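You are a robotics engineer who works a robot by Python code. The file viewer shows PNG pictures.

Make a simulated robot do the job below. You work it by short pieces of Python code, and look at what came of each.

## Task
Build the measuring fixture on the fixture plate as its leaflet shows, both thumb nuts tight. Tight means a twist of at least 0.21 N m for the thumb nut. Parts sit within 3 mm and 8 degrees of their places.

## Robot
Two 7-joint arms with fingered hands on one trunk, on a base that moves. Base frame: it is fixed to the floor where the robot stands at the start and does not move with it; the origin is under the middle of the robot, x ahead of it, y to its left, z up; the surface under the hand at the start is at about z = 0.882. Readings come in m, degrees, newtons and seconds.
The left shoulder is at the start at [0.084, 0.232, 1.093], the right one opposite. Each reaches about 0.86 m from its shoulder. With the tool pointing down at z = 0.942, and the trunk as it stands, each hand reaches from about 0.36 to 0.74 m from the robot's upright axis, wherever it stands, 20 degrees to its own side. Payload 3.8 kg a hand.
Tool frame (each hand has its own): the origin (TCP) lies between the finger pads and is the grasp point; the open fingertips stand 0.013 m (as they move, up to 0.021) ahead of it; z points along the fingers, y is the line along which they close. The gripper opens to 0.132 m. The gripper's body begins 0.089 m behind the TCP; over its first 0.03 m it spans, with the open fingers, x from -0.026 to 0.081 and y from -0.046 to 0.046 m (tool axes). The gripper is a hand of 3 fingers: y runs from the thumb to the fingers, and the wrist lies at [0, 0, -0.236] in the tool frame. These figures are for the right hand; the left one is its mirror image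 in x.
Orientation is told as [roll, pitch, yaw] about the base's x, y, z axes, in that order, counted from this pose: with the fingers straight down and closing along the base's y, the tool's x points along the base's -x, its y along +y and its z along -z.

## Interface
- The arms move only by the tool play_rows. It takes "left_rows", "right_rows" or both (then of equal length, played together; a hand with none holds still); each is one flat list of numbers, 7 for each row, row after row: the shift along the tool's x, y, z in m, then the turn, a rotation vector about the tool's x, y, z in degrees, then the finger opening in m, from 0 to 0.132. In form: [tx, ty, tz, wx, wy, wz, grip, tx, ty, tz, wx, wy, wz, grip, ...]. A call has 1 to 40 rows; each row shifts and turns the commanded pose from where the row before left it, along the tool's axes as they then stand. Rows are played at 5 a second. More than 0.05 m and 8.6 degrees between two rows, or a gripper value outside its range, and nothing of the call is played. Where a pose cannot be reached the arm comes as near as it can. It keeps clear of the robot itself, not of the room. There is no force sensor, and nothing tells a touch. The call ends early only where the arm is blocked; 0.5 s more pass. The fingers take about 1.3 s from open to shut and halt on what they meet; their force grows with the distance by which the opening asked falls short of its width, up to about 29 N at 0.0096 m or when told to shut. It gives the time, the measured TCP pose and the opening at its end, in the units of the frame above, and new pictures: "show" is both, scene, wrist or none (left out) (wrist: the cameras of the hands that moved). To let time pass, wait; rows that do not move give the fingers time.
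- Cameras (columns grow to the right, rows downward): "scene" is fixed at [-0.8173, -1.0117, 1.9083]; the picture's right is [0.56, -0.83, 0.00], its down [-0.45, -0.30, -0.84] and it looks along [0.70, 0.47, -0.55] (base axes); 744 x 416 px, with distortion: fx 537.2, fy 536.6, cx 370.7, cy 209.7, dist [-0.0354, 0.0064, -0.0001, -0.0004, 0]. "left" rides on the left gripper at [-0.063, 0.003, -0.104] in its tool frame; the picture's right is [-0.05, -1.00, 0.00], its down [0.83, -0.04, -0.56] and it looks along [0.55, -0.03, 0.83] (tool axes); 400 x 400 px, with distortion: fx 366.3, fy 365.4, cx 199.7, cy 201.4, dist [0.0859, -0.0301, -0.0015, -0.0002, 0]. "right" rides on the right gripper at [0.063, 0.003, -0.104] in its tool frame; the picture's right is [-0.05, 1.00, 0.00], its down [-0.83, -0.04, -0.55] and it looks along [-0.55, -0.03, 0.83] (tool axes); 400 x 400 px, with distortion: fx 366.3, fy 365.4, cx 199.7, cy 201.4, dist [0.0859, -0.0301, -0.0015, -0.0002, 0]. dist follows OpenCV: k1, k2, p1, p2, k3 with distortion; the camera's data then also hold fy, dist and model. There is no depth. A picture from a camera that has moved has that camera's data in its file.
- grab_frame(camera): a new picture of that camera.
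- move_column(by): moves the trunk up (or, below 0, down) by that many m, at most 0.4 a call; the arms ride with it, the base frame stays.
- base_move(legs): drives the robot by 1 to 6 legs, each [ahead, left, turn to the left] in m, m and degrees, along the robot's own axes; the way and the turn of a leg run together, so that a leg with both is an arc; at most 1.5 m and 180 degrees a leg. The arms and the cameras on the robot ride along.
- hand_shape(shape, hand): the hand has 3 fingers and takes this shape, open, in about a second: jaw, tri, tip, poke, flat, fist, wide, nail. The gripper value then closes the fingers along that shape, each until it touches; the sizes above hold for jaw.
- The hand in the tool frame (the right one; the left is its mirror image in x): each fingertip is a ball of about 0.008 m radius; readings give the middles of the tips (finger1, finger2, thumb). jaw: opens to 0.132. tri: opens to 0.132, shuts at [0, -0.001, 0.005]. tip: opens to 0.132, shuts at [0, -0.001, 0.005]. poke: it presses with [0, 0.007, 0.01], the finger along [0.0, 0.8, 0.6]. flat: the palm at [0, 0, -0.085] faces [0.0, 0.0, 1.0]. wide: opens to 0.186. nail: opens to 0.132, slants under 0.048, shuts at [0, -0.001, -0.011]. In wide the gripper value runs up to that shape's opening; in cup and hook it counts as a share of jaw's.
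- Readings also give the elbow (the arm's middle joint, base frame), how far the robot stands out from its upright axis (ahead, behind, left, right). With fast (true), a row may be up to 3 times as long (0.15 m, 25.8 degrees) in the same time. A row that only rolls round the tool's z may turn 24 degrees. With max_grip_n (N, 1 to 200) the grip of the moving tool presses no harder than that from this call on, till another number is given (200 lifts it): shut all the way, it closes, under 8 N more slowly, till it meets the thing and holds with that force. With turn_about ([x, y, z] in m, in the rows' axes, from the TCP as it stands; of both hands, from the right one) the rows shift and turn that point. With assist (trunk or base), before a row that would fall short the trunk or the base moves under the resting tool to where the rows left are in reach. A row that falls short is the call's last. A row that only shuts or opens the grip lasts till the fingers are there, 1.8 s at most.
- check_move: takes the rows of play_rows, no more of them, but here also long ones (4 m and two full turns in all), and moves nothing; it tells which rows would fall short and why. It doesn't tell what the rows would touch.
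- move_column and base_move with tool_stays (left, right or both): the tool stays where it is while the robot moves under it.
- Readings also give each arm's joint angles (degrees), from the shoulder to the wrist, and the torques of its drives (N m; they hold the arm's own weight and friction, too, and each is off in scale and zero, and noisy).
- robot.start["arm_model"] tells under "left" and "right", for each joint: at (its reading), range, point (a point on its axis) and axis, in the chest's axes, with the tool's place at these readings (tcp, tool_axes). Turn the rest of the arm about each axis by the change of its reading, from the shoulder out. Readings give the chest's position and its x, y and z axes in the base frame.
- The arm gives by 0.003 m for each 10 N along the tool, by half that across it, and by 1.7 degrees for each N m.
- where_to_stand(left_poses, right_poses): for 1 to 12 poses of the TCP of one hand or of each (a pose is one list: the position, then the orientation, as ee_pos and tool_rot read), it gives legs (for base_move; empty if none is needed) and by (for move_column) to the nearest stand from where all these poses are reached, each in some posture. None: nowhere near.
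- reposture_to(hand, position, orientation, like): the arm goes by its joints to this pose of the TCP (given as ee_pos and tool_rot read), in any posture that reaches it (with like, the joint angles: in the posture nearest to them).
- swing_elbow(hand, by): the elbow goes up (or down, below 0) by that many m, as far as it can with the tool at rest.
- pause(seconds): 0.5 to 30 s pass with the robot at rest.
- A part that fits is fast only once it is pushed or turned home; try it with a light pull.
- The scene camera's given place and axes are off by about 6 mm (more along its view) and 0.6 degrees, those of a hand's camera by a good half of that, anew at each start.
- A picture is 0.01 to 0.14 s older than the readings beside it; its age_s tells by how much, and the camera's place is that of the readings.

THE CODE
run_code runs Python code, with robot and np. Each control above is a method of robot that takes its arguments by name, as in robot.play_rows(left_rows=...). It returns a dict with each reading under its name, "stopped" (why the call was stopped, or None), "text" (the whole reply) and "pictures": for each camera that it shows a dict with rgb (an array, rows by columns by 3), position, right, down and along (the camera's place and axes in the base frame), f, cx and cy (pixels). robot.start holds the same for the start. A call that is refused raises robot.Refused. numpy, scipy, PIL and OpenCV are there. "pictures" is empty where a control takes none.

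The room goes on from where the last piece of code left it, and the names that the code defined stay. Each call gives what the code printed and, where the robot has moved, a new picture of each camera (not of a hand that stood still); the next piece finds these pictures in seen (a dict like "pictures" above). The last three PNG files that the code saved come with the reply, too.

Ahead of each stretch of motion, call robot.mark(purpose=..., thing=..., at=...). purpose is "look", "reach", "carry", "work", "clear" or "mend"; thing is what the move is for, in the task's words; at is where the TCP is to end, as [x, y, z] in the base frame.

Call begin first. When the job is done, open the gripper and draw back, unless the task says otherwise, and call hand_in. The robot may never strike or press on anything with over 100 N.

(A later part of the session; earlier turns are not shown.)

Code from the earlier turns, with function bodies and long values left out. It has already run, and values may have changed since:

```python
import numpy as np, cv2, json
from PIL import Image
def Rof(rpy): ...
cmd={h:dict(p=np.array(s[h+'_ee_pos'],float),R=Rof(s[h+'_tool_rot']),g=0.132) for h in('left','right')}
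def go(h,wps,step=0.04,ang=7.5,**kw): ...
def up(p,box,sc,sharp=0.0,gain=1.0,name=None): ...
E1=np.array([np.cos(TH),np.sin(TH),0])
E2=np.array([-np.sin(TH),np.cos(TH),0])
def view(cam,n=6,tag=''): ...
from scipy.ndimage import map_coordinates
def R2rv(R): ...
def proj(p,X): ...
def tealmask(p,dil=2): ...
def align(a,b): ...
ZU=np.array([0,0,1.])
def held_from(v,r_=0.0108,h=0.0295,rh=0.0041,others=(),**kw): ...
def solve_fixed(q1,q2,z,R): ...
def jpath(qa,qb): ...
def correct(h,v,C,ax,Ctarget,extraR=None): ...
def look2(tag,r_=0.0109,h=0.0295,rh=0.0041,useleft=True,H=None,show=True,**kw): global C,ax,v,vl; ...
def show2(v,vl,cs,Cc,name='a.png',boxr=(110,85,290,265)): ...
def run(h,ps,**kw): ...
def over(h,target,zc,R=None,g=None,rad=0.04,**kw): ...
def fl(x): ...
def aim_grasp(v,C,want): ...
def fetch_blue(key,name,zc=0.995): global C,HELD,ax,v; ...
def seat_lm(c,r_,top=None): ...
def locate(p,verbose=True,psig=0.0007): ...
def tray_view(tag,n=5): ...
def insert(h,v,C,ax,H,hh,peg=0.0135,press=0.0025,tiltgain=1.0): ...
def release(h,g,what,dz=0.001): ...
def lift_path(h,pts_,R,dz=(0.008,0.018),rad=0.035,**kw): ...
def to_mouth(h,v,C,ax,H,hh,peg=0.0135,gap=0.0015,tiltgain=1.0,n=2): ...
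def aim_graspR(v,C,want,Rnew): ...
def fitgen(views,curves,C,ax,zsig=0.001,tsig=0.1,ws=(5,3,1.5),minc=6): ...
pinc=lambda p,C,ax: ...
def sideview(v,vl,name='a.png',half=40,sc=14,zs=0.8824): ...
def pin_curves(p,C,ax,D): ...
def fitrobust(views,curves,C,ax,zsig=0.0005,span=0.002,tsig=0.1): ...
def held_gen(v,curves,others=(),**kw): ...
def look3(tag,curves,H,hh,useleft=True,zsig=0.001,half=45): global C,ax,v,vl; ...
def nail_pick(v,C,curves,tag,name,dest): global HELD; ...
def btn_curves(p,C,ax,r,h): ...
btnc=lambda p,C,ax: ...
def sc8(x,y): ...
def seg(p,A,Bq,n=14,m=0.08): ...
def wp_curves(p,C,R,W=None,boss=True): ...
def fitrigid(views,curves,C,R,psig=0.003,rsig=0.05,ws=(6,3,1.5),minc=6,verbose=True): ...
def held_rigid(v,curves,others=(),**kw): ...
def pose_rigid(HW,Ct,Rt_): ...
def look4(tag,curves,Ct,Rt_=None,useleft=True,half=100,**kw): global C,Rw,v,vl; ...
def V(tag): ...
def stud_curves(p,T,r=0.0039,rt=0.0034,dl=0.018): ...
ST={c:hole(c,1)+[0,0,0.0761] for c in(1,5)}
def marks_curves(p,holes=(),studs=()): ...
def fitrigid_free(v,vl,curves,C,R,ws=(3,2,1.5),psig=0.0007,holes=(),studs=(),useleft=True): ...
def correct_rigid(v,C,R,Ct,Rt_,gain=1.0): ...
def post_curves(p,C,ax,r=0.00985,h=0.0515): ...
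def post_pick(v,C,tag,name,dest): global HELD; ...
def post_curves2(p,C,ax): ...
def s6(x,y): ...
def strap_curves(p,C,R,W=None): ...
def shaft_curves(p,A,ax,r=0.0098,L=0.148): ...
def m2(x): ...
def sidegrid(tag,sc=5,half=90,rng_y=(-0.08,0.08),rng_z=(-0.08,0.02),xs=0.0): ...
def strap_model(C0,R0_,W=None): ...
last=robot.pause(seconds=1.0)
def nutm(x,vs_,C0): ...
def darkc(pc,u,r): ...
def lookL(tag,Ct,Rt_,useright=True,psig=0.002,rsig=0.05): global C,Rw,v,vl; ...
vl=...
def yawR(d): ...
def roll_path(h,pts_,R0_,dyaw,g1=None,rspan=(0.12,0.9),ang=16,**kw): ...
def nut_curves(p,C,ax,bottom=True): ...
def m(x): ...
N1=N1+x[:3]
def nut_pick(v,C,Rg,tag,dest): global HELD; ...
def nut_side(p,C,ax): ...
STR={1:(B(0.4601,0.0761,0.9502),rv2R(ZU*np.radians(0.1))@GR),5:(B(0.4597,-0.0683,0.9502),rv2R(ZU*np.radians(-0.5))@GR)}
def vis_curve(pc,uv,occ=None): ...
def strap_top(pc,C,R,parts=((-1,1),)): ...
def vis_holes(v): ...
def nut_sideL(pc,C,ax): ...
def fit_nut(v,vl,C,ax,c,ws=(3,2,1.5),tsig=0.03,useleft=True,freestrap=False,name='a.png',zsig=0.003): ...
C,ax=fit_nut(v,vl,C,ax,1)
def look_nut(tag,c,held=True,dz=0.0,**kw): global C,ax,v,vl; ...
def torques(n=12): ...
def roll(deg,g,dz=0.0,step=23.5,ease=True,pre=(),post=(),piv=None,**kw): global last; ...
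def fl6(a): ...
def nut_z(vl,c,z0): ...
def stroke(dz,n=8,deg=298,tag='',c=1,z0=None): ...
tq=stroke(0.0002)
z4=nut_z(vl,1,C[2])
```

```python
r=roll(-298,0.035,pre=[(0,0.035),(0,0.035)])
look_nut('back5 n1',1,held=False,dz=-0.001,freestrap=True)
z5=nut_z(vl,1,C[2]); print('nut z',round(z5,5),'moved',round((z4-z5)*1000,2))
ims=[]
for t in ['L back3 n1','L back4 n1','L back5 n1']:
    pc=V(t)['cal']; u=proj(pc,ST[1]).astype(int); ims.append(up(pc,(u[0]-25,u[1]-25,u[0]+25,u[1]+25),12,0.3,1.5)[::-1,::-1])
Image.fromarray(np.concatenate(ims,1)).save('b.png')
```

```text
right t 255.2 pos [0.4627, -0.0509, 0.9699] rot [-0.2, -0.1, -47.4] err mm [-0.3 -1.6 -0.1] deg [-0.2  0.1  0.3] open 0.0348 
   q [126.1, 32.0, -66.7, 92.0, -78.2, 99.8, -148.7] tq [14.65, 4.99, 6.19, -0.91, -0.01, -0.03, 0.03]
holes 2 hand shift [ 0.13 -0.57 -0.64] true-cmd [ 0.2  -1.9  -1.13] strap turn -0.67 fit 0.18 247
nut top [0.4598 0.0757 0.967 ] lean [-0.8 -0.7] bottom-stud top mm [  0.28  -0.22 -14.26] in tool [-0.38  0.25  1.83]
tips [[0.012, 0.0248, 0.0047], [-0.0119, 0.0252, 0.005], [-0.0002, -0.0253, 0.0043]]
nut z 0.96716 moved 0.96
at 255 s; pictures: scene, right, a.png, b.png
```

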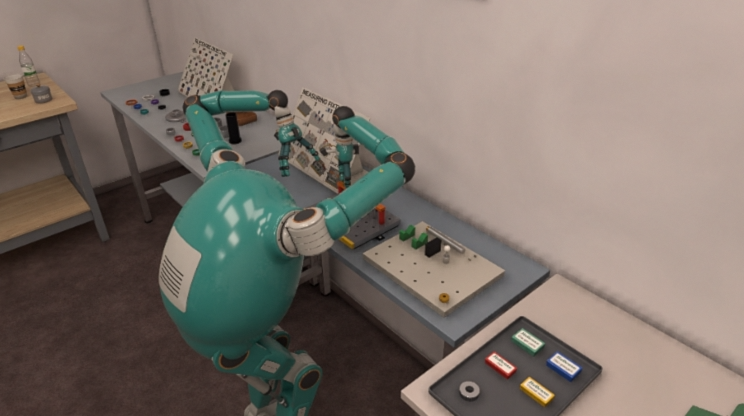

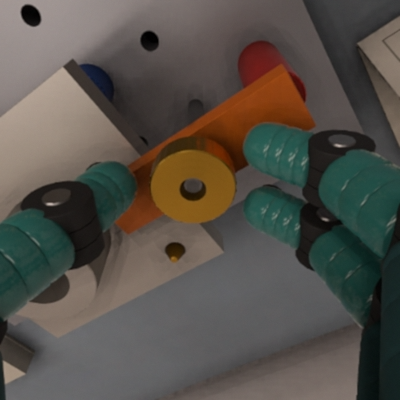

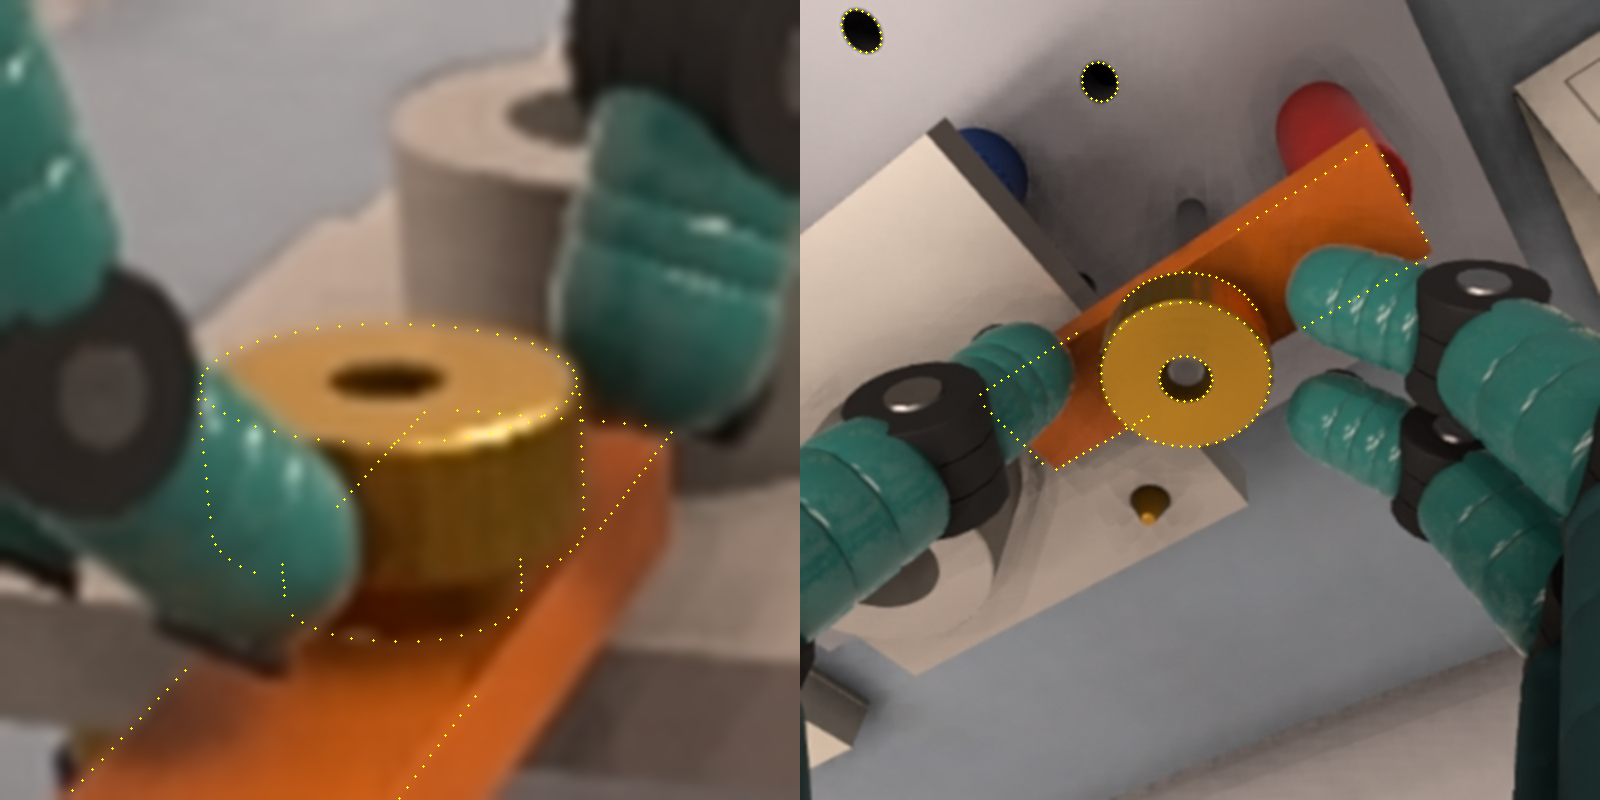

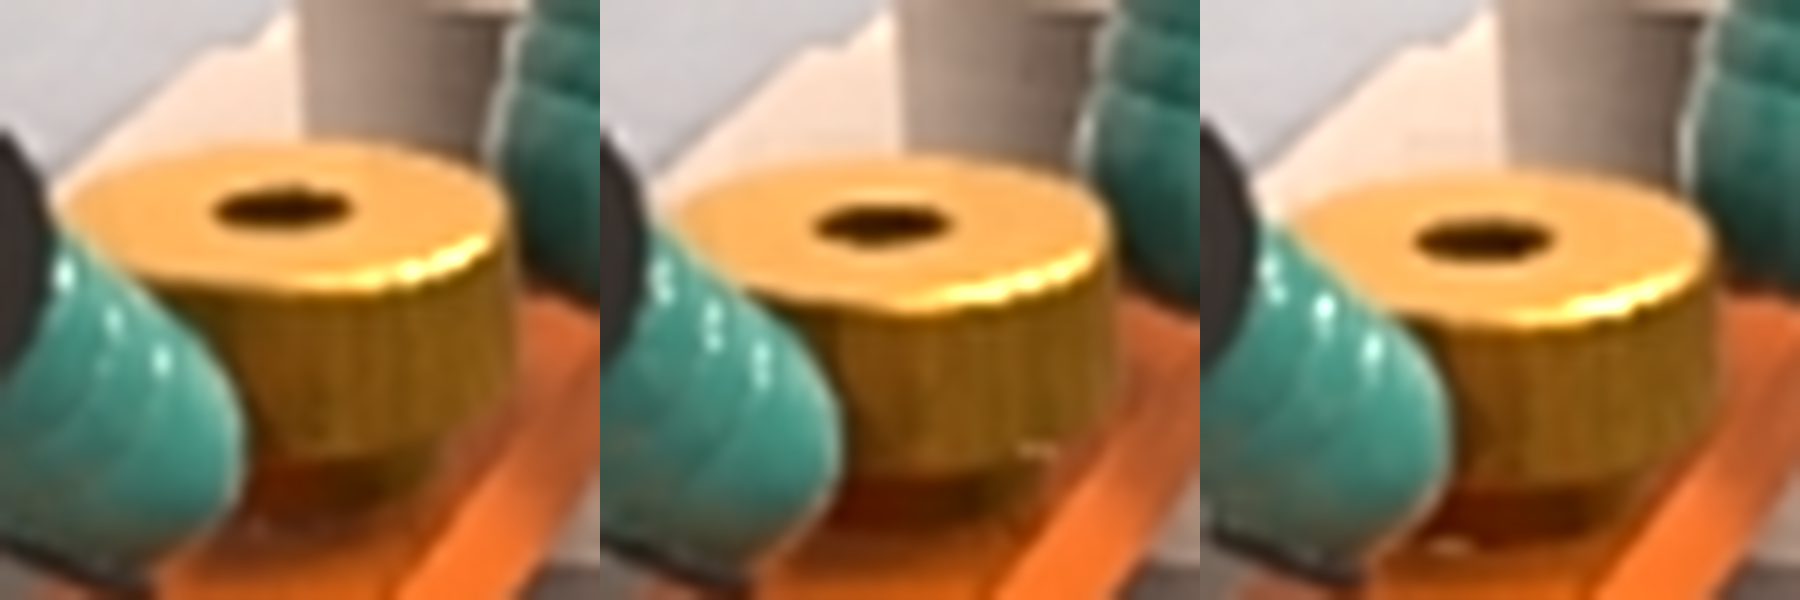

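```python
go('right',[(cmd['right']['p']-[0,0,0.0012],None,0.035,1),(None,None,0.0,1),(None,None,0.0,1)],max_grip_n=20)
def yawlag(r):
    R=Rof(r['right_tool_rot']); return np.degrees(R2rv(R.T@cmd['right']['R']))[2]
print('start tq7',last['right_joint torques'][6],'lag',round(yawlag(last),2),last['right_fingertips'])
LOG=[]
tot=0
for k in range(3):
    r=roll(12,0.0,ease=False); tot+=12
    LOG.append((tot,r['right_joint torques'][6],round(yawlag(r),2))); print(LOG[-1],r['right_fingertips'])
    view('right',3,'tight %d'%tot)
    if r['right_joint torques'][6]>0.36: break
Image.fromarray(np.concatenate([up(V('tight %d'%l[0]),(120,110,270,260),4,0.5,1.7) for l in LOG],1)).save('a.png')
```

```text
right t 257.1 pos [0.4611, -0.0513, 0.9684] rot [-0.2, -0.1, -47.4] err mm [-1.9 -2.  -0.4] deg [-0.2  0.1  0.3] open 0.0195 
   q [126.0, 32.1, -66.8, 92.2, -78.3, 99.7, -148.6] tq [16.04, 4.22, 6.76, -1.63, -0.07, -0.33, 0.06]
start tq7 0.06 lag 0.27 [[0.0122, 0.0163, 0.0057], [-0.012, 0.016, 0.0045], [-0.0001, -0.0173, 0.0037]]
right t 257.7 pos [0.462, -0.05, 0.9682] rot [-0.2, -0.1, -59.6] err mm [-0.9 -1.  -0.6] deg [-0.2  0.1  0.1] open 0.0189 
   q [126.5, 32.3, -68.6, 92.1, -77.5, 98.2, -136.8] tq [15.97, 4.95, 6.5, -2.1, -0.36, -0.5, 0.11]
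(12, 0.11, np.float64(0.07)) [[0.0123, 0.0165, 0.0051], [-0.012, 0.016, 0.0045], [-0.0005, -0.0191, 0.0037]]
right t 258.3 pos [0.4613, -0.0507, 0.9674] rot [-0.1, -0.1, -71.6] err mm [-1.6 -1.9 -1.4] deg [-0.1  0.1  0.1] open 0.0191 
   q [127.0, 32.5, -69.1, 92.2, -77.0, 97.7, -124.8] tq [15.2, 5.08, 5.93, -1.43, -0.11, -0.04, 0.21]
(24, 0.21, np.float64(0.07)) [[0.0123, 0.0165, 0.0051], [-0.012, 0.0171, 0.0058], [-0.0008, -0.0185, 0.0043]]
right t 258.9 pos [0.4617, -0.0482, 0.9676] rot [-0.1, 0.0, -83.8] err mm [-1.2  0.3 -1.2] deg [-0.   0.1 -0.1] open 0.0183 
   q [127.5, 32.5, -69.8, 92.1, -76.6, 97.0, -112.7] tq [15.15, 5.93, 5.7, -1.34, -0.12, 0.44, 0.09]
(36, 0.09, np.float64(-0.13)) [[0.0125, 0.014, 0.0048], [-0.012, 0.0171, 0.0058], [-0.0008, -0.0185, 0.0043]]
at 259 s; pictures: scene, right, a.png
```

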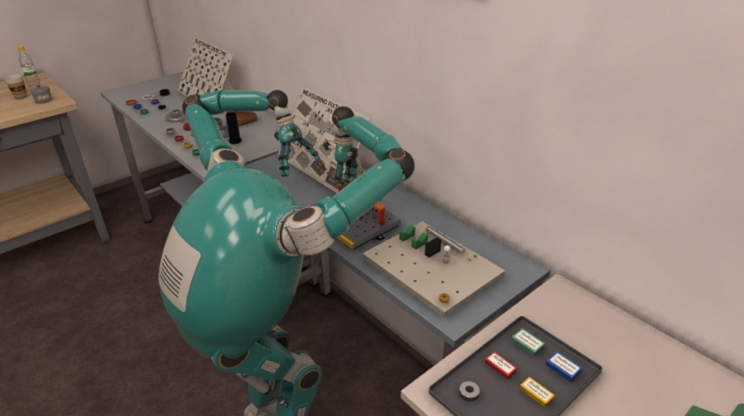

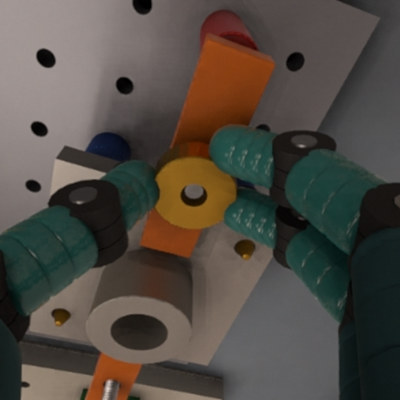

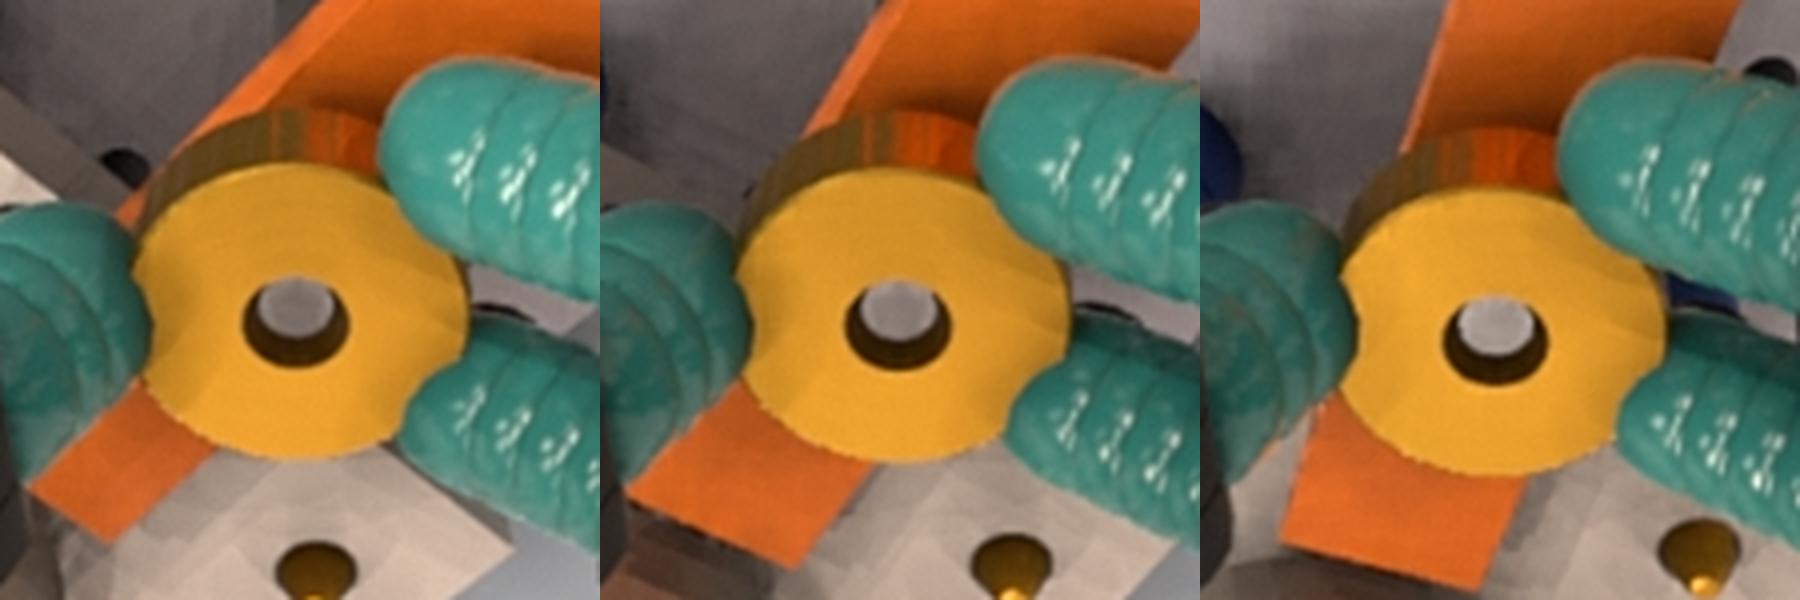

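```python
vl=locate(view('left',10,'L tight36'),verbose=False); print('nut z',round(nut_z(vl,1,0.967),5))
v=view('right',10,'tight36b')
Image.fromarray(np.concatenate([up(V(t),(20,100,380,300),2.5,0.3,1.5) for t in ['on4 n1','turn5 n1']],1)).save('a.png')
Image.fromarray(np.concatenate([up(V(t),(20,100,380,300),2.5,0.3,1.5) for t in ['tight 12','tight36b']],1)).save('b.png')
pc=vl['cal']; u=proj(pc,ST[1]).astype(int); Image.fromarray(up(pc,(u[0]-60,u[1]-30,u[0]+60,u[1]+70),9,0.3,1.2)[::-1,::-1]).save('c.png')
for t in ['lift wp','hover wp','grip wp','lift b1','lift r1','on4 n1','tight 12']: print(t,V(t)['tips'].tolist())
```

```text
nut z 0.9671
lift wp [[0.0124, 0.0249, 0.0047], [-0.0126, 0.0255, 0.0046], [-0.0003, -0.0265, 0.0028]]
hover wp [[0.0124, 0.0249, 0.0047], [-0.0126, 0.0255, 0.0046], [-0.0003, -0.0265, 0.0028]]
grip wp [[0.0124, 0.0249, 0.0047], [-0.0126, 0.0255, 0.0046], [-0.0003, -0.0265, 0.0028]]
lift b1 [[0.0116, 0.0111, 0.0047], [-0.0115, 0.0166, 0.0059], [-0.0002, -0.0126, 0.0029]]
lift r1 [[0.0117, 0.0125, 0.0049], [-0.0124, 0.014, 0.0063], [0.0006, -0.0156, 0.004]]
on4 n1 [[0.0125, 0.0161, 0.0053], [-0.0119, 0.0168, 0.006], [-0.0003, -0.0192, 0.0046]]
tight 12 [[0.0123, 0.0165, 0.0051], [-0.012, 0.016, 0.0045], [-0.0005, -0.0191, 0.0037]]
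at 259 s; pictures: a.png, b.png, c.png
```

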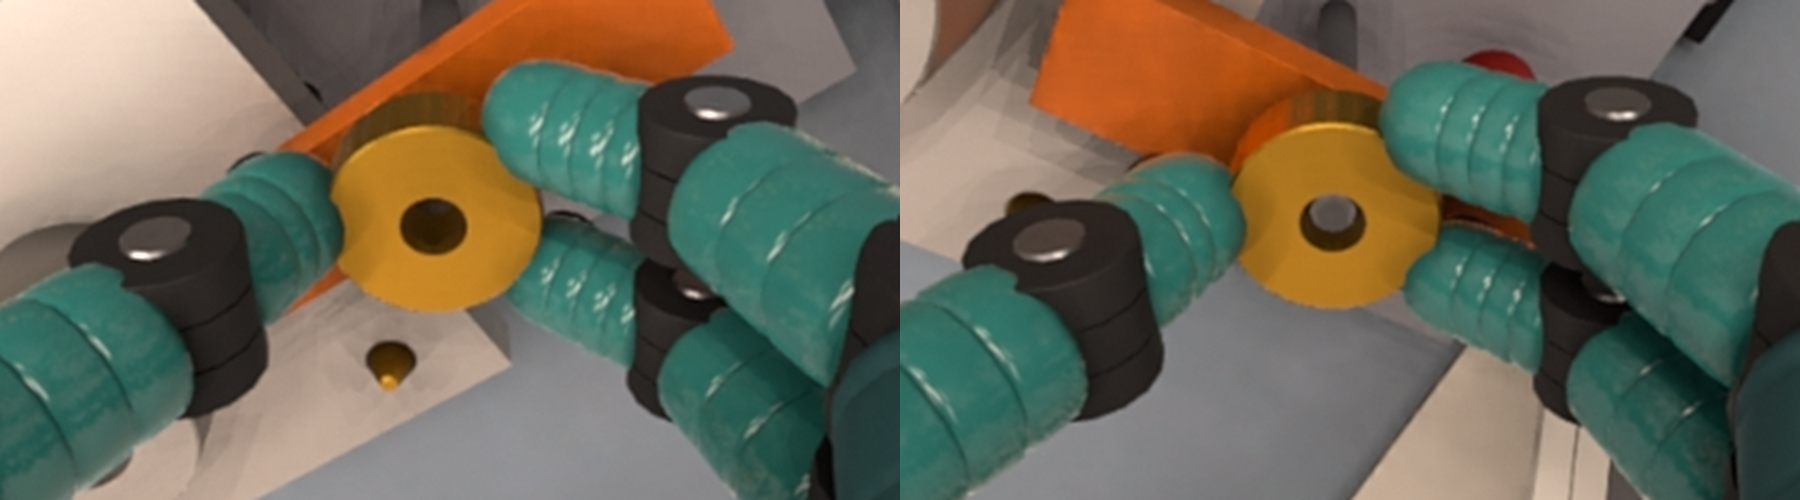

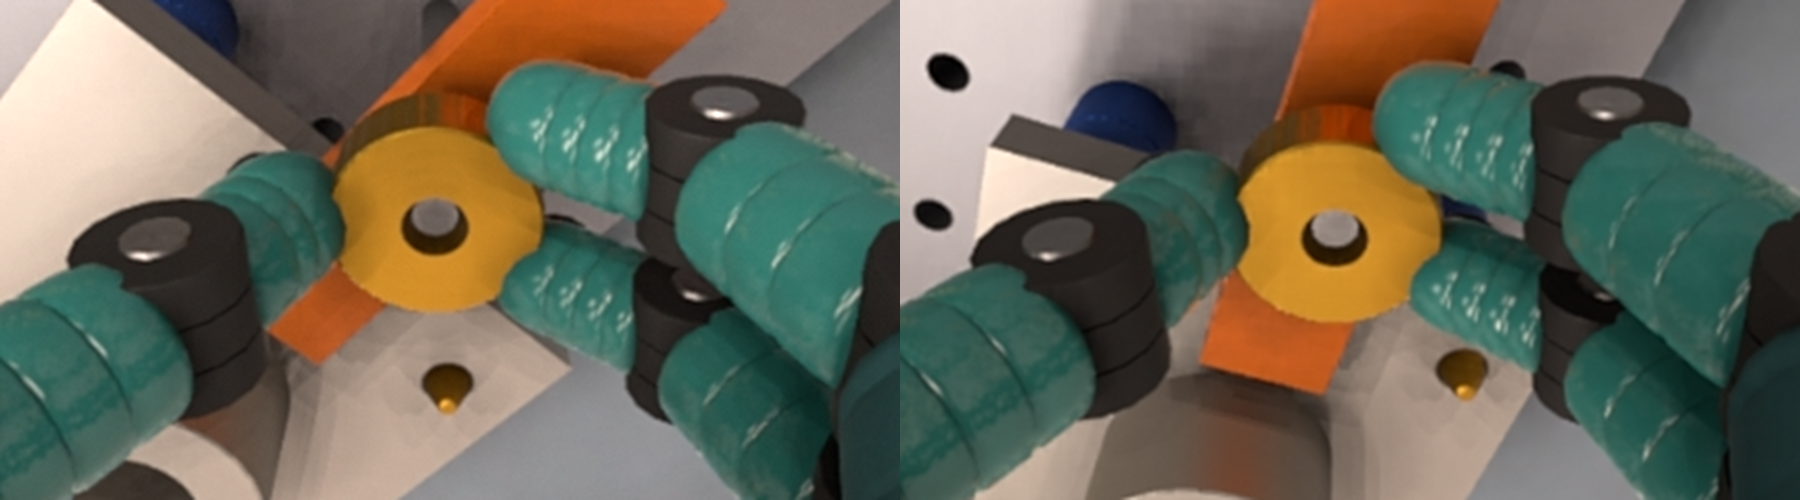

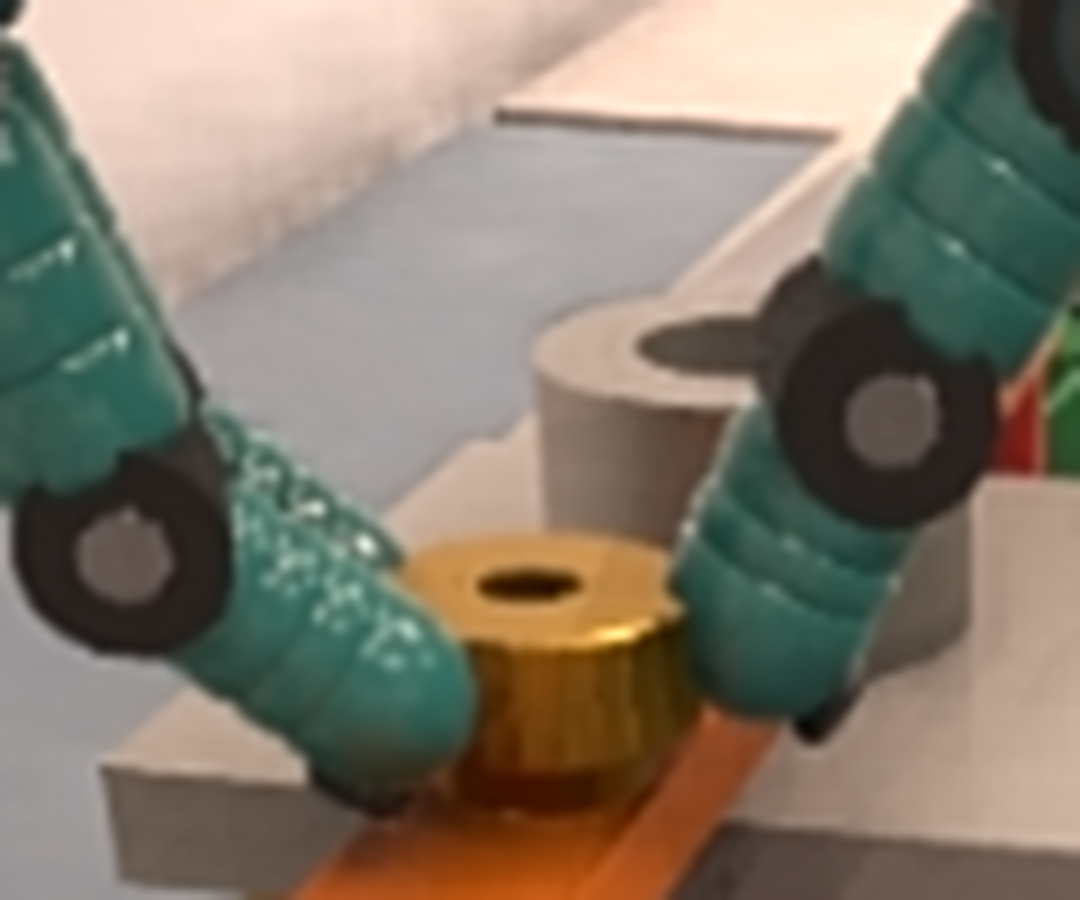

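```python
def tq_avg(n=5):
    global last
    T=[]
    for i in range(n):
        last=robot.play_rows(right_rows=[0,0,0,0,0,0,cmd['right']['g']]); T.append(last['right_joint torques'])
    T=np.array(T); print('t',last['time_s'],'tq7',T[:,6],'mean',np.round(T.mean(0),3),'lag',round(yawlag(last),2)); return T[:,6].mean()
tq_avg(5)
print(last['text'])
```

```text
t 260.5 tq7 [0.04 0.11 0.08 0.06 0.08] mean [15.032  5.638  5.818 -1.582 -0.086  0.598  0.074] lag -0.03
time_s: 260.5
left_ee_pos: [0.4362, 0.1265, 0.9937]
left_tool_rot: [-0.1, 23.9, 81.2]
left_opening: 0.1307
left_shape: jaw
left_fingertips: [[-0.0119, 0.0744, 0.005], [0.0118, 0.0738, 0.005], [-0.0004, -0.0751, 0.0037]]
left_joint angles: [102.0, 108.5, -53.5, 131.8, -52.1, 73.9, 57.8]
left_joint torques: [3.91, 5.26, 4.71, -1.75, -0.03, -0.08, -0.1]
left_elbow: [0.3173, 0.4836, 1.1746]
right_ee_pos: [0.4616, -0.0483, 0.9675]
right_tool_rot: [-0.1, -0.1, -83.7]
right_opening: 0.0187
right_shape: jaw
right_fingertips: [[0.0118, 0.0154, 0.0046], [-0.012, 0.0171, 0.0058], [-0.0008, -0.0185, 0.0043]]
right_joint angles: [127.5, 32.5, -69.8, 92.1, -76.6, 97.0, -112.7]
right_joint torques: [15.08, 5.55, 5.81, -1.77, -0.08, 0.59, 0.08]
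right_elbow: [0.3519, -0.3244, 1.1594]
right joints allow a turn about the tool's z of: [310.0, -60.0]
trunk travel left (down, up): [-0.373, 0.109]
robot x, y, heading: [0.0272, 0.0055, -15.7]
stands out: [0.497, 0.28, 0.612, 0.309]
chest position: [0.0644, -0.0054, 1.0737]
chest axes: [[0.8593, -0.2401, -0.4516], [0.269, 0.9631, -0.0003], [0.435, -0.1213, 0.8922]]
at 261 s; pictures: scene
```

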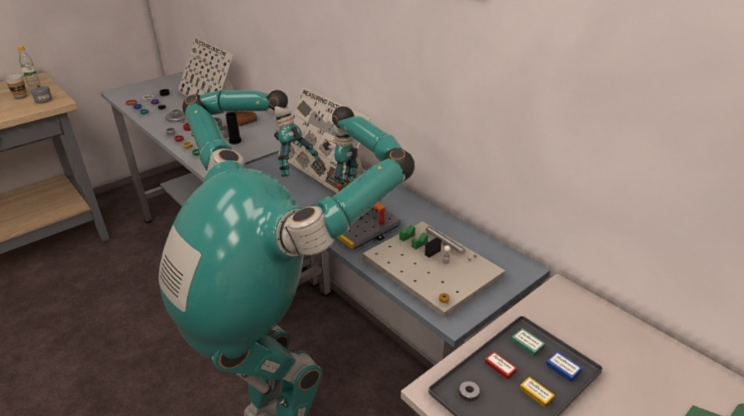

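```python
def nut_local(v_):
    """nut's top in a picture, by the tool-fixed camera; returns cam, C"""
    import io,contextlib
    if 'cal' not in v_: locate(v_,verbose=False)
    tp,tR=v_['tool']
    with contextlib.redirect_stdout(io.StringIO()):
        C_,a_,cs=fitrobust([v_],nut_curves,tp+tR@np.array([0,0.0005,0.001]),ZU,zsig=0.001,tsig=0.005)
    return C_
def unroll(v_,C_,kind='side',frame='tool'):
    pc=v_['cal']; tp,tR=v_['tool']; ang=np.radians(np.arange(-180,180,0.5))
    ex=tR[:,0]-ZU*tR[2,0]; ex/=np.linalg.norm(ex); ey=np.cross(-ZU,ex)
    if frame=='world': ex=E1; ey=-E2
    D=np.cos(ang)[:,None]*ex+np.sin(ang)[:,None]*ey
    rows=[]
    for r_,h_ in [(r,0) for r in np.arange(0.012,0.01401,0.0002)]+[(0.014,h) for h in np.arange(0.0005,0.011,0.0005)]:
        uv=proj(pc,C_+D*r_-ZU*h_); rows.append(np.stack([map_coordinates(pc['avg'][...,k],[uv[:,1],uv[:,0]],order=3) for k in range(3)],1))
    return np.array(rows)
tags=['back4 n1','back5 n1','tight 12','tight 24','tight 36','tight36b']
U={}
for t in tags:
    C_=nut_local(V(t)); U[t]=unroll(V(t),C_); tp,tR=V(t)['tool']; print(t,np.round(tR.T@(C_-tp)*1000,2))
A=np.concatenate([np.concatenate([U[t],np.zeros((2,720,3))],0) for t in tags],0)
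A=cv2.resize(np.clip(A*1.7,0,255).astype(np.uint8),None,fx=2.6,fy=5,interpolation=cv2.INTER_CUBIC); Image.fromarray(A).save('a.png')
```

```text
back4 n1 [0.13 0.3  0.33]
back5 n1 [-0.33  0.27  1.68]
tight 12 [0.03 0.64 0.32]
tight 24 [-0.32  0.81  0.41]
tight 36 [-1.72  0.53  0.29]
tight36b [-1.71  0.52  0.27]
at 261 s; pictures: a.png
```

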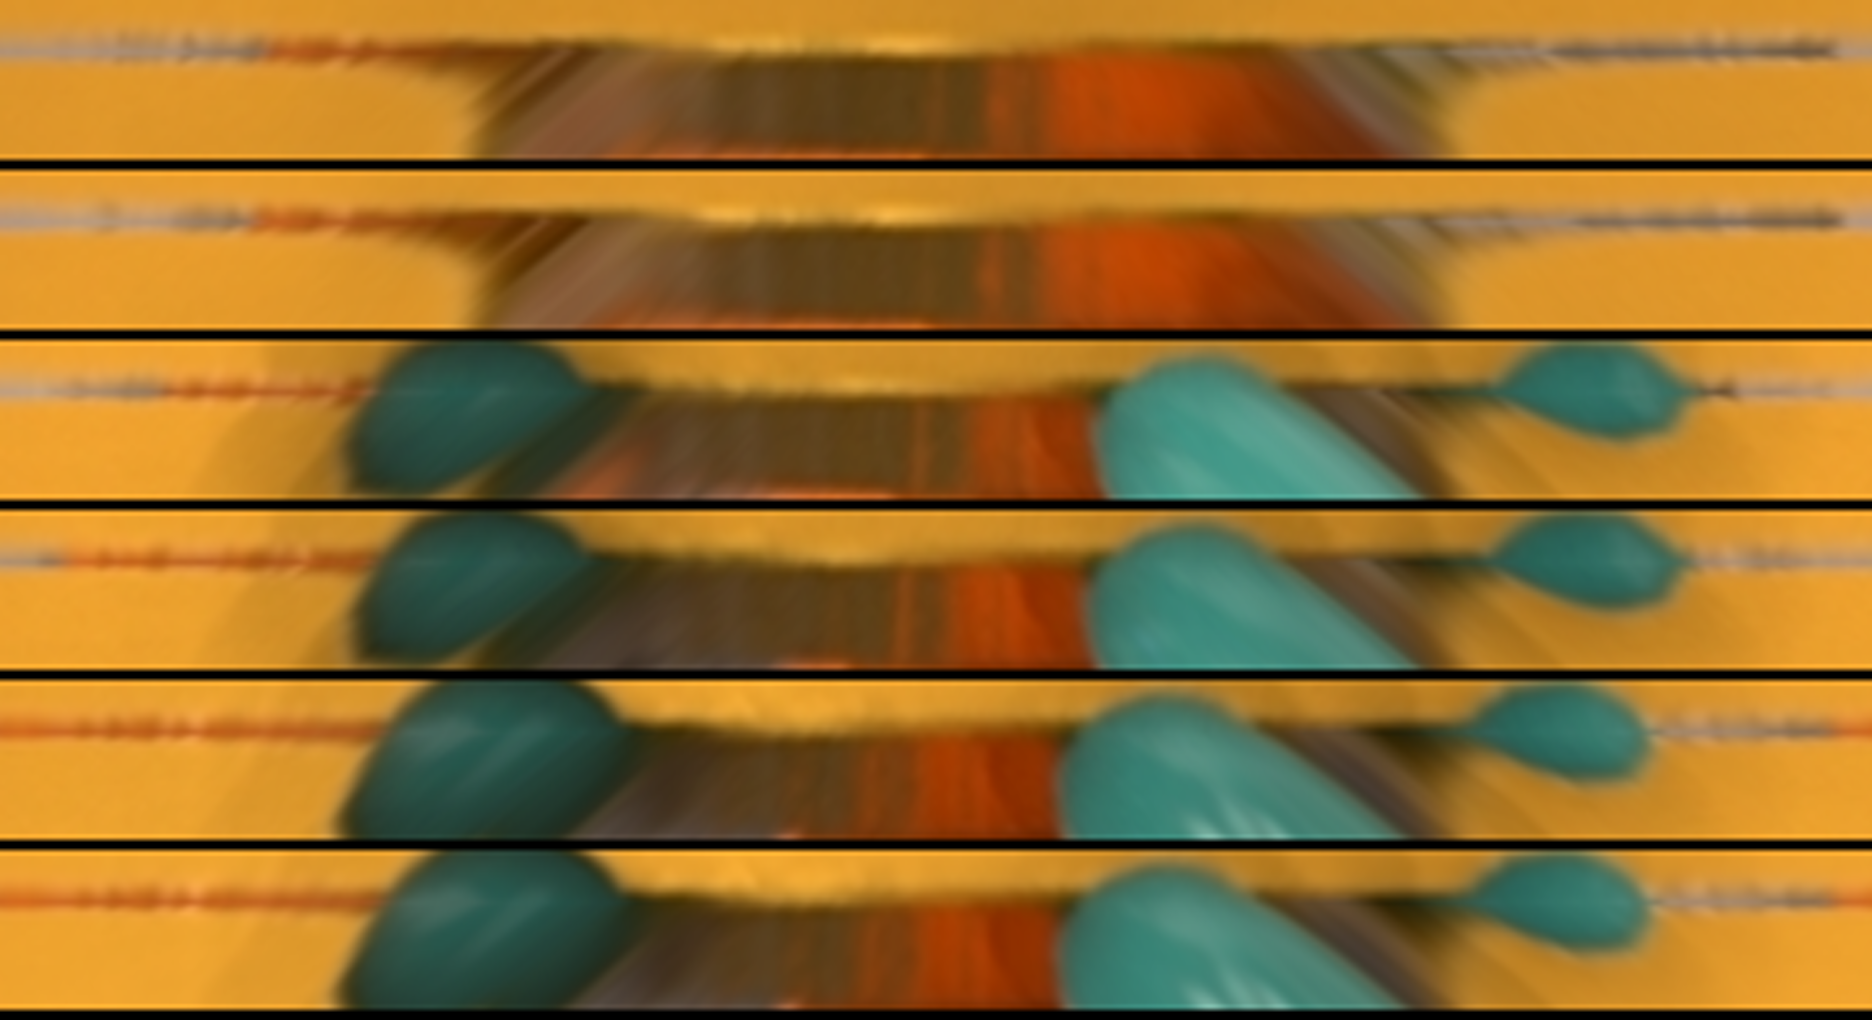

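```python
from scipy.ndimage import gaussian_filter1d
pc=V('lift k2')['cal']; ang=np.radians(np.arange(0,360,0.5)); D=np.cos(ang)[:,None]*E1+np.sin(ang)[:,None]*E2
prof=[]
for r_ in np.arange(0.0132,0.0146,0.0001):
    uv=proj(pc,N1+D*r_); prof.append(np.where((uv[:,1]>1),map_coordinates(pc['avg'].sum(2),[uv[:,1],uv[:,0]],order=3),np.nan))
prof=np.array(prof); ok=~np.isnan(prof).any(0); s_=np.nan_to_num(prof[4:12].mean(0)); hp_=np.where(ok,s_-gaussian_filter1d(s_*ok,12,mode='wrap')/np.maximum(gaussian_filter1d(ok*1.0,12,mode='wrap'),1e-3),0)
F=np.abs(np.fft.rfft(hp_)); k=np.argsort(-F[15:120])[:6]+15; print(k,np.round(F[k]))
import matplotlib
```

```text
[28 27 30 56 55 26] [2462. 1505. 1437. 1024.  903.  753.]
Traceback (most recent call last):
  File "code144", line 8, in <module>
    import matplotlib
ModuleNotFoundError: No module named 'matplotlib'
at 261 s; pictures: none, as the robot has not moved
```

```python
def knurl(v_,C_=None,verbose=True):
    """phase (deg, clockwise from above, world frame, modulo 360/28) of the knurl from the rim's outline"""
    if C_ is None: C_=nut_local(v_)
    pc=v_['cal']; tp,tR=v_['tool']; ang=np.radians(np.arange(0,360,0.5))
    D=np.cos(ang)[:,None]*E1-np.sin(ang)[:,None]*E2
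    ta=np.degrees(np.arctan2(D@tR[:,1],D@tR[:,0])); tm=tealmask(pc); out=[]
    def samp(r_,h_):
        uv=proj(pc,C_+D*r_-ZU*h_); q=np.clip(np.round(uv).astype(int),0,399)
        return np.stack([map_coordinates(pc['avg'][...,k],[uv[:,1],uv[:,0]],order=3) for k in range(3)],1),~tm[q[:,1],q[:,0]]
    for name,pts_,sel in [('rim',[(r,0) for r in np.arange(0.0131,0.01441,0.00015)],np.abs(ta)>95),('side',[(0.014,h) for h in np.arange(0.002,0.0095,0.0005)],np.abs(ta)<45)]:
        S=[samp(*q) for q in pts_]; ok=sel&np.all([s[1] for s in S],0); s_=np.mean([s[0] for s in S],0)
        s_=s_[:,0]+s_[:,1]-(1.5*s_[:,2] if name=='rim' else 0)
        w=gaussian_filter1d(ok*1.0,6,mode='wrap'); w=np.clip((w-0.6)/0.4,0,1)
        hp_=s_-gaussian_filter1d(s_*ok,11,mode='wrap')/np.maximum(gaussian_filter1d(ok*1.0,11,mode='wrap'),1e-3)
        z=(hp_*w*np.exp(1j*28*ang)).sum()/w.sum(); out+=[round(np.degrees(np.angle(z))/28%(360/28),1),round(abs(z),2),round(np.sqrt((hp_**2*w).sum()/w.sum()),2)]
    if verbose: print(v_['tag'],'hand',round(np.degrees(np.arctan2(-tR[:,0]@E2,tR[:,0]@E1)),1),'rim phase, amp, rms',out[:3],'side',out[3:],'nut in tool',np.round(tR.T@(C_-tp)*1000,2))
    return out
for t in ['hover n1','mouth n1','on n1','on4 n1','turn1 n1','back1 n1','back2 n1','back3 n1','back4 n1','turn5 n1','back5 n1','tight 12','tight 24','tight 36','tight36b']: knurl(V(t))
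print(298%(360/28))
```

```text
hover n1 hand -148.1 rim phase, amp, rms [np.float64(5.9), np.float64(0.16), np.float64(2.95)] side [np.float64(5.7), np.float64(0.41), np.float64(3.46)] nut in tool [ 0.69  0.78 -0.03]
mouth n1 hand -148.0 rim phase, amp, rms [np.float64(11.5), np.float64(0.28), np.float64(2.23)] side [np.float64(0.4), np.float64(0.09), np.float64(2.23)] nut in tool [0.53 0.76 0.24]
on n1 hand -148.0 rim phase, amp, rms [np.float64(12.7), np.float64(0.19), np.float64(1.86)] side [np.float64(5.6), np.float64(0.31), np.float64(2.32)] nut in tool [ 0.64  0.77 -0.15]
on4 n1 hand -148.0 rim phase, amp, rms [np.float64(4.3), np.float64(0.18), np.float64(3.59)] side [np.float64(6.7), np.float64(0.27), np.float64(2.22)] nut in tool [ 0.36  0.48 -0.08]
turn1 n1 hand 150.3 rim phase, amp, rms [np.float64(6.4), np.float64(0.25), np.float64(1.68)] side [np.float64(12.3), np.float64(3.05), np.float64(4.88)] nut in tool [ 0.52  0.68 -0.39]
back1 n1 hand -148.3 rim phase, amp, rms [np.float64(2.4), np.float64(0.39), np.float64(3.01)] side [np.float64(6.1), np.float64(1.14), np.float64(3.82)] nut in tool [ 0.05  0.21 -0.26]
back2 n1 hand -148.4 rim phase, amp, rms [np.float64(0.0), np.float64(0.38), np.float64(3.15)] side [np.float64(8.9), np.float64(1.22), np.float64(4.0)] nut in tool [ 0.17 -0.19 -0.61]
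back3 n1 hand -148.3 rim phase, amp, rms [np.float64(12.2), np.float64(0.71), np.float64(2.82)] side [np.float64(2.5), np.float64(1.31), np.float64(4.18)] nut in tool [-0.88 -0.15 -0.37]
back4 n1 hand -148.3 rim phase, amp, rms [np.float64(9.7), np.float64(0.46), np.float64(3.06)] side [np.float64(5.6), np.float64(1.17), np.float64(3.95)] nut in tool [0.13 0.3  0.33]
turn5 n1 hand 149.8 rim phase, amp, rms [np.float64(1.7), np.float64(0.14), np.float64(1.25)] side [np.float64(11.0), np.float64(2.71), np.float64(4.51)] nut in tool [0.19 0.36 1.11]
back5 n1 hand -148.4 rim phase, amp, rms [np.float64(6.2), np.float64(0.6), np.float64(3.15)] side [np.float64(3.6), np.float64(1.23), np.float64(3.99)] nut in tool [-0.33  0.27  1.68]
tight 12 hand -136.3 rim phase, amp, rms [np.float64(0.5), np.float64(0.99), np.float64(3.81)] side [np.float64(1.1), np.float64(0.54), np.float64(4.19)] nut in tool [0.03 0.64 0.32]
tight 24 hand -124.1 rim phase, amp, rms [np.float64(6.9), np.float64(0.49), np.float64(4.38)] side [np.float64(9.8), np.float64(0.96), np.float64(5.12)] nut in tool [-0.32  0.81  0.41]
tight 36 hand -112.0 rim phase, amp, rms [np.float64(12.7), np.float64(0.36), np.float64(3.61)] side [np.float64(2.5), np.float64(0.71), np.float64(3.85)] nut in tool [-1.72  0.53  0.29]
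tight36b hand -112.0 rim phase, amp, rms [np.float64(12.6), np.float64(0.36), np.float64(3.67)] side [np.float64(2.5), np.float64(0.76), np.float64(3.95)] nut in tool [-1.71  0.52  0.27]
2.285714285714274
at 261 s; pictures: none, as the robot has not moved
```

```python
last=robot.play_rows(right_rows=[0,0,0,0,0,0,0.0],max_grip_n=200)
print(last['right_fingertips'],last['right_opening'],last['right_joint torques'])
v=view('right',8,'sq'); knurl(v)
for k in range(2):
    r=roll(10,0.0,ease=False); tot+=10
    print(tot,'tq7',r['right_joint torques'][6],'lag',round(yawlag(r),2),r['right_fingertips'])
    v=view('right',8,'tight %d'%tot); knurl(v)
Image.fromarray(np.concatenate([up(V(t),(60,100,330,280),2.3,0.5,1.5) for t in ['sq','tight %d'%(tot-10),'tight %d'%tot]],1)).save('a.png')
```

```text
[[0.0121, 0.0137, 0.0041], [-0.012, 0.0171, 0.0058], [0.0, -0.0171, 0.003]] 0.0188 [15.27, 6.09, 5.87, -1.68, -0.29, 0.61, 0.09]
sq hand -112.0 rim phase, amp, rms [np.float64(0.1), np.float64(0.95), np.float64(4.5)] side [np.float64(3.3), np.float64(0.47), np.float64(4.06)] nut in tool [-2.04  0.78  0.31]
right t 261.6 pos [0.462, -0.0468, 0.9674] rot [0.2, 0.1, -93.1] err mm [-1.   1.4 -1.4] deg [ 0.1 -0.2  0.6] open 0.0182 
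   q [127.9, 32.6, -70.3, 92.2, -76.4, 96.4, -103.2] tq [15.4, 5.66, 5.33, -1.95, -0.08, 0.83, 0.22]
46 tq7 0.22 lag 0.57 [[0.0121, 0.0128, 0.0039], [-0.0117, 0.0185, 0.0049], [0.0, -0.0171, 0.003]]
tight 46 hand -102.6 rim phase, amp, rms [np.float64(4.3), np.float64(1.38), np.float64(5.41)] side [np.float64(6.6), np.float64(0.41), np.float64(3.61)] nut in tool [-2.75  0.67 -0.01]
right t 262.3 pos [0.4625, -0.0465, 0.9673] rot [0.4, 0.0, -103.4] err mm [-0.6  1.5 -1.5] deg [-0.1 -0.4  0.3] open 0.0182 
   q [128.4, 32.6, -70.9, 92.0, -76.0, 96.0, -93.2] tq [14.81, 7.06, 5.09, -1.64, 0.25, 1.58, 0.32]
56 tq7 0.32 lag 0.27 [[0.0121, 0.0128, 0.0039], [-0.0117, 0.0185, 0.0049], [0.0, -0.0171, 0.003]]
tight 56 hand -92.3 rim phase, amp, rms [np.float64(9.9), np.float64(0.09), np.float64(2.87)] side [np.float64(9.4), np.float64(0.19), np.float64(2.71)] nut in tool [-2.83  0.85  0.01]
at 262 s; pictures: scene, right, a.png
```

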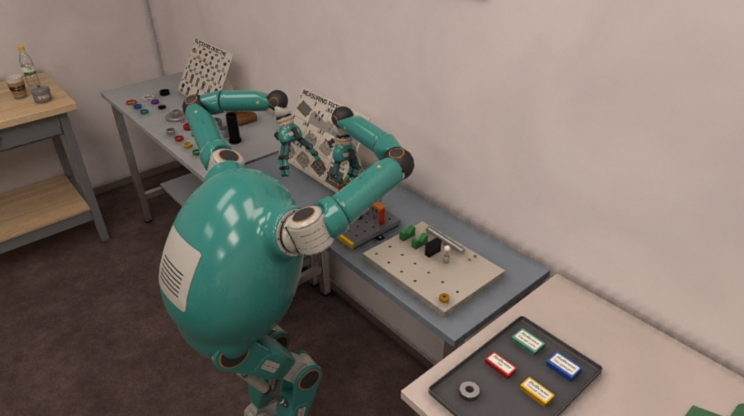

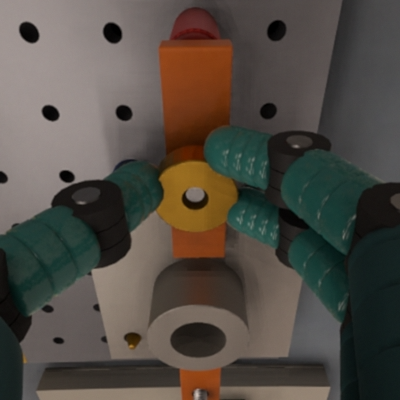

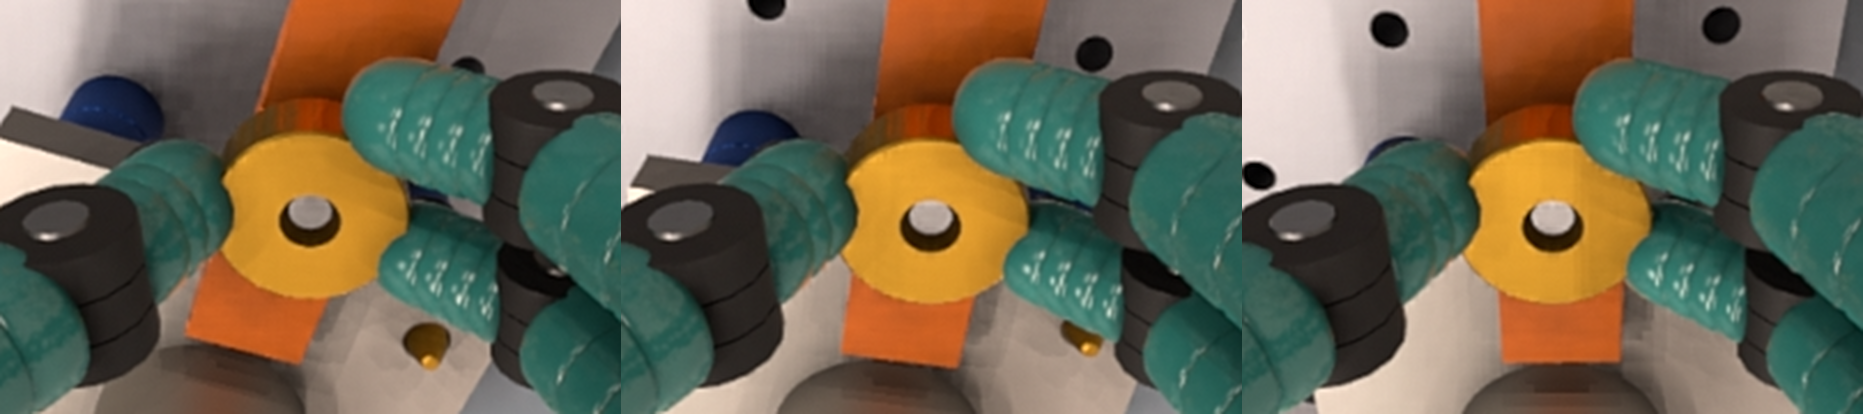

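```python
for k in range(2):
    r=roll(10,0.0,ease=False); tot+=10
    print(tot,'tq7',r['right_joint torques'][6],'lag',round(yawlag(r),2),r['right_fingertips'])
    v=view('right',10,'tight %d'%tot); knurl(v)
    if r['right_joint torques'][6]>0.45: break
vl=locate(view('left',12,'L tight'),verbose=False); print('nut z',round(nut_z(vl,1,0.967),5))
tq_avg(2)
```

```text
right t 262.9 pos [0.4642, -0.0462, 0.9675] rot [0.0, -0.3, -113.1] err mm [ 1.   1.6 -1.3] deg [-0.3  0.1  0.6] open 0.0187 
   q [128.9, 32.5, -71.6, 91.7, -75.6, 95.8, -83.8] tq [15.01, 6.16, 5.14, -1.54, 0.41, 1.31, 0.32]
66 tq7 0.32 lag 0.57 [[0.0125, 0.0126, 0.0043], [-0.0117, 0.0185, 0.0049], [0.0, -0.0171, 0.003]]
tight 66 hand -82.6 rim phase, amp, rms [np.float64(11.5), np.float64(0.59), np.float64(2.93)] side [np.float64(2.9), np.float64(0.52), np.float64(2.91)] nut in tool [-3.04  0.81 -0.03]
right t 263.6 pos [0.4652, -0.0458, 0.9676] rot [0.0, 0.2, -123.1] err mm [ 1.8  1.8 -1.2] deg [ 0.2 -0.1  0.6] open 0.0184 
   q [129.1, 32.9, -72.0, 91.8, -75.3, 95.0, -74.0] tq [14.63, 6.42, 5.73, -0.77, 0.5, 1.08, 0.37]
76 tq7 0.37 lag 0.57 [[0.0115, 0.0126, 0.0034], [-0.0117, 0.0185, 0.0053], [0.0, -0.0171, 0.003]]
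tight 76 hand -72.6 rim phase, amp, rms [np.float64(5.0), np.float64(0.46), np.float64(3.71)] side [np.float64(10.5), np.float64(0.9), np.float64(2.71)] nut in tool [-3.15  0.92 -0.03]
nut z 0.96695
t 264.4 tq7 [0.37 0.36] mean [14.49   6.31   5.56  -1.     0.55   1.09   0.365] lag 0.57
at 264 s; pictures: scene, right
```

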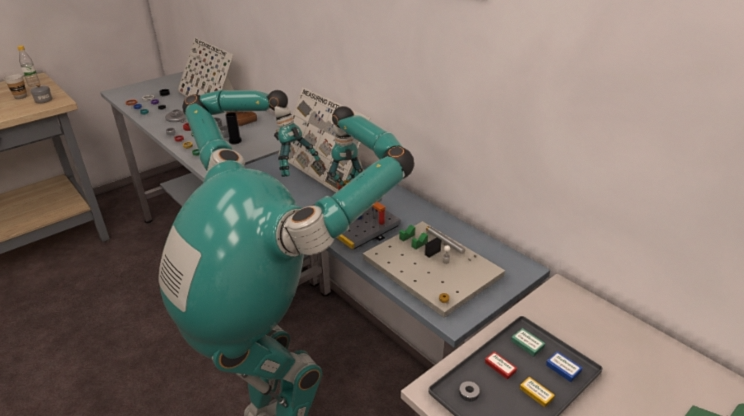

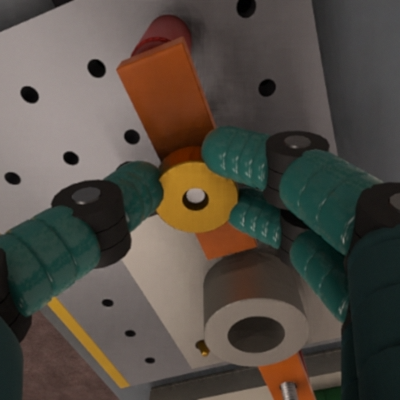

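```python
r=roll(20,0.0,ease=False,step=10); tot+=20
print(tot,'tq7',r['right_joint torques'][6],'lag',round(yawlag(r),2),r['right_fingertips'])
v=view('right',10,'tight %d'%tot); knurl(v)
vl=locate(view('left',12,'L tight'),verbose=False); print('nut z',round(nut_z(vl,1,0.967),5))
tq_avg(2)
C,Rw,cs=fitrigid([vl],lambda p,C,R:strap_top(p,C,R),*STR[1],psig=0.0005,rsig=[0.003,0.003,0.05],ws=(2,1.5))
```

```text
right t 265.3 pos [0.4654, -0.0463, 0.9675] rot [0.0, 0.3, -143.1] err mm [ 1.6  1.1 -1.3] deg [ 0.2 -0.2  0.6] open 0.0186 
   q [131.4, 33.6, -74.8, 91.8, -73.4, 93.0, -54.5] tq [14.63, 5.69, 5.64, -1.17, 0.49, 0.97, 0.44]
96 tq7 0.44 lag 0.57 [[0.0118, 0.0118, 0.0051], [-0.012, 0.018, 0.0049], [0.0, -0.0171, 0.003]]
tight 96 hand -52.6 rim phase, amp, rms [np.float64(7.0), np.float64(1.16), np.float64(4.12)] side [np.float64(5.1), np.float64(0.65), np.float64(2.87)] nut in tool [-2.18  1.7  -0.13]
nut z 0.96705
t 265.9 tq7 [0.41 0.39] mean [14.67  5.41  5.64 -1.11  0.72  0.91  0.4 ] lag 0.57
ref [0.4609 0.0764 0.9498] rot about e1,e2,z [-0.44  1.41 -1.12] fit 0.11 45
at 266 s; pictures: scene, right
```

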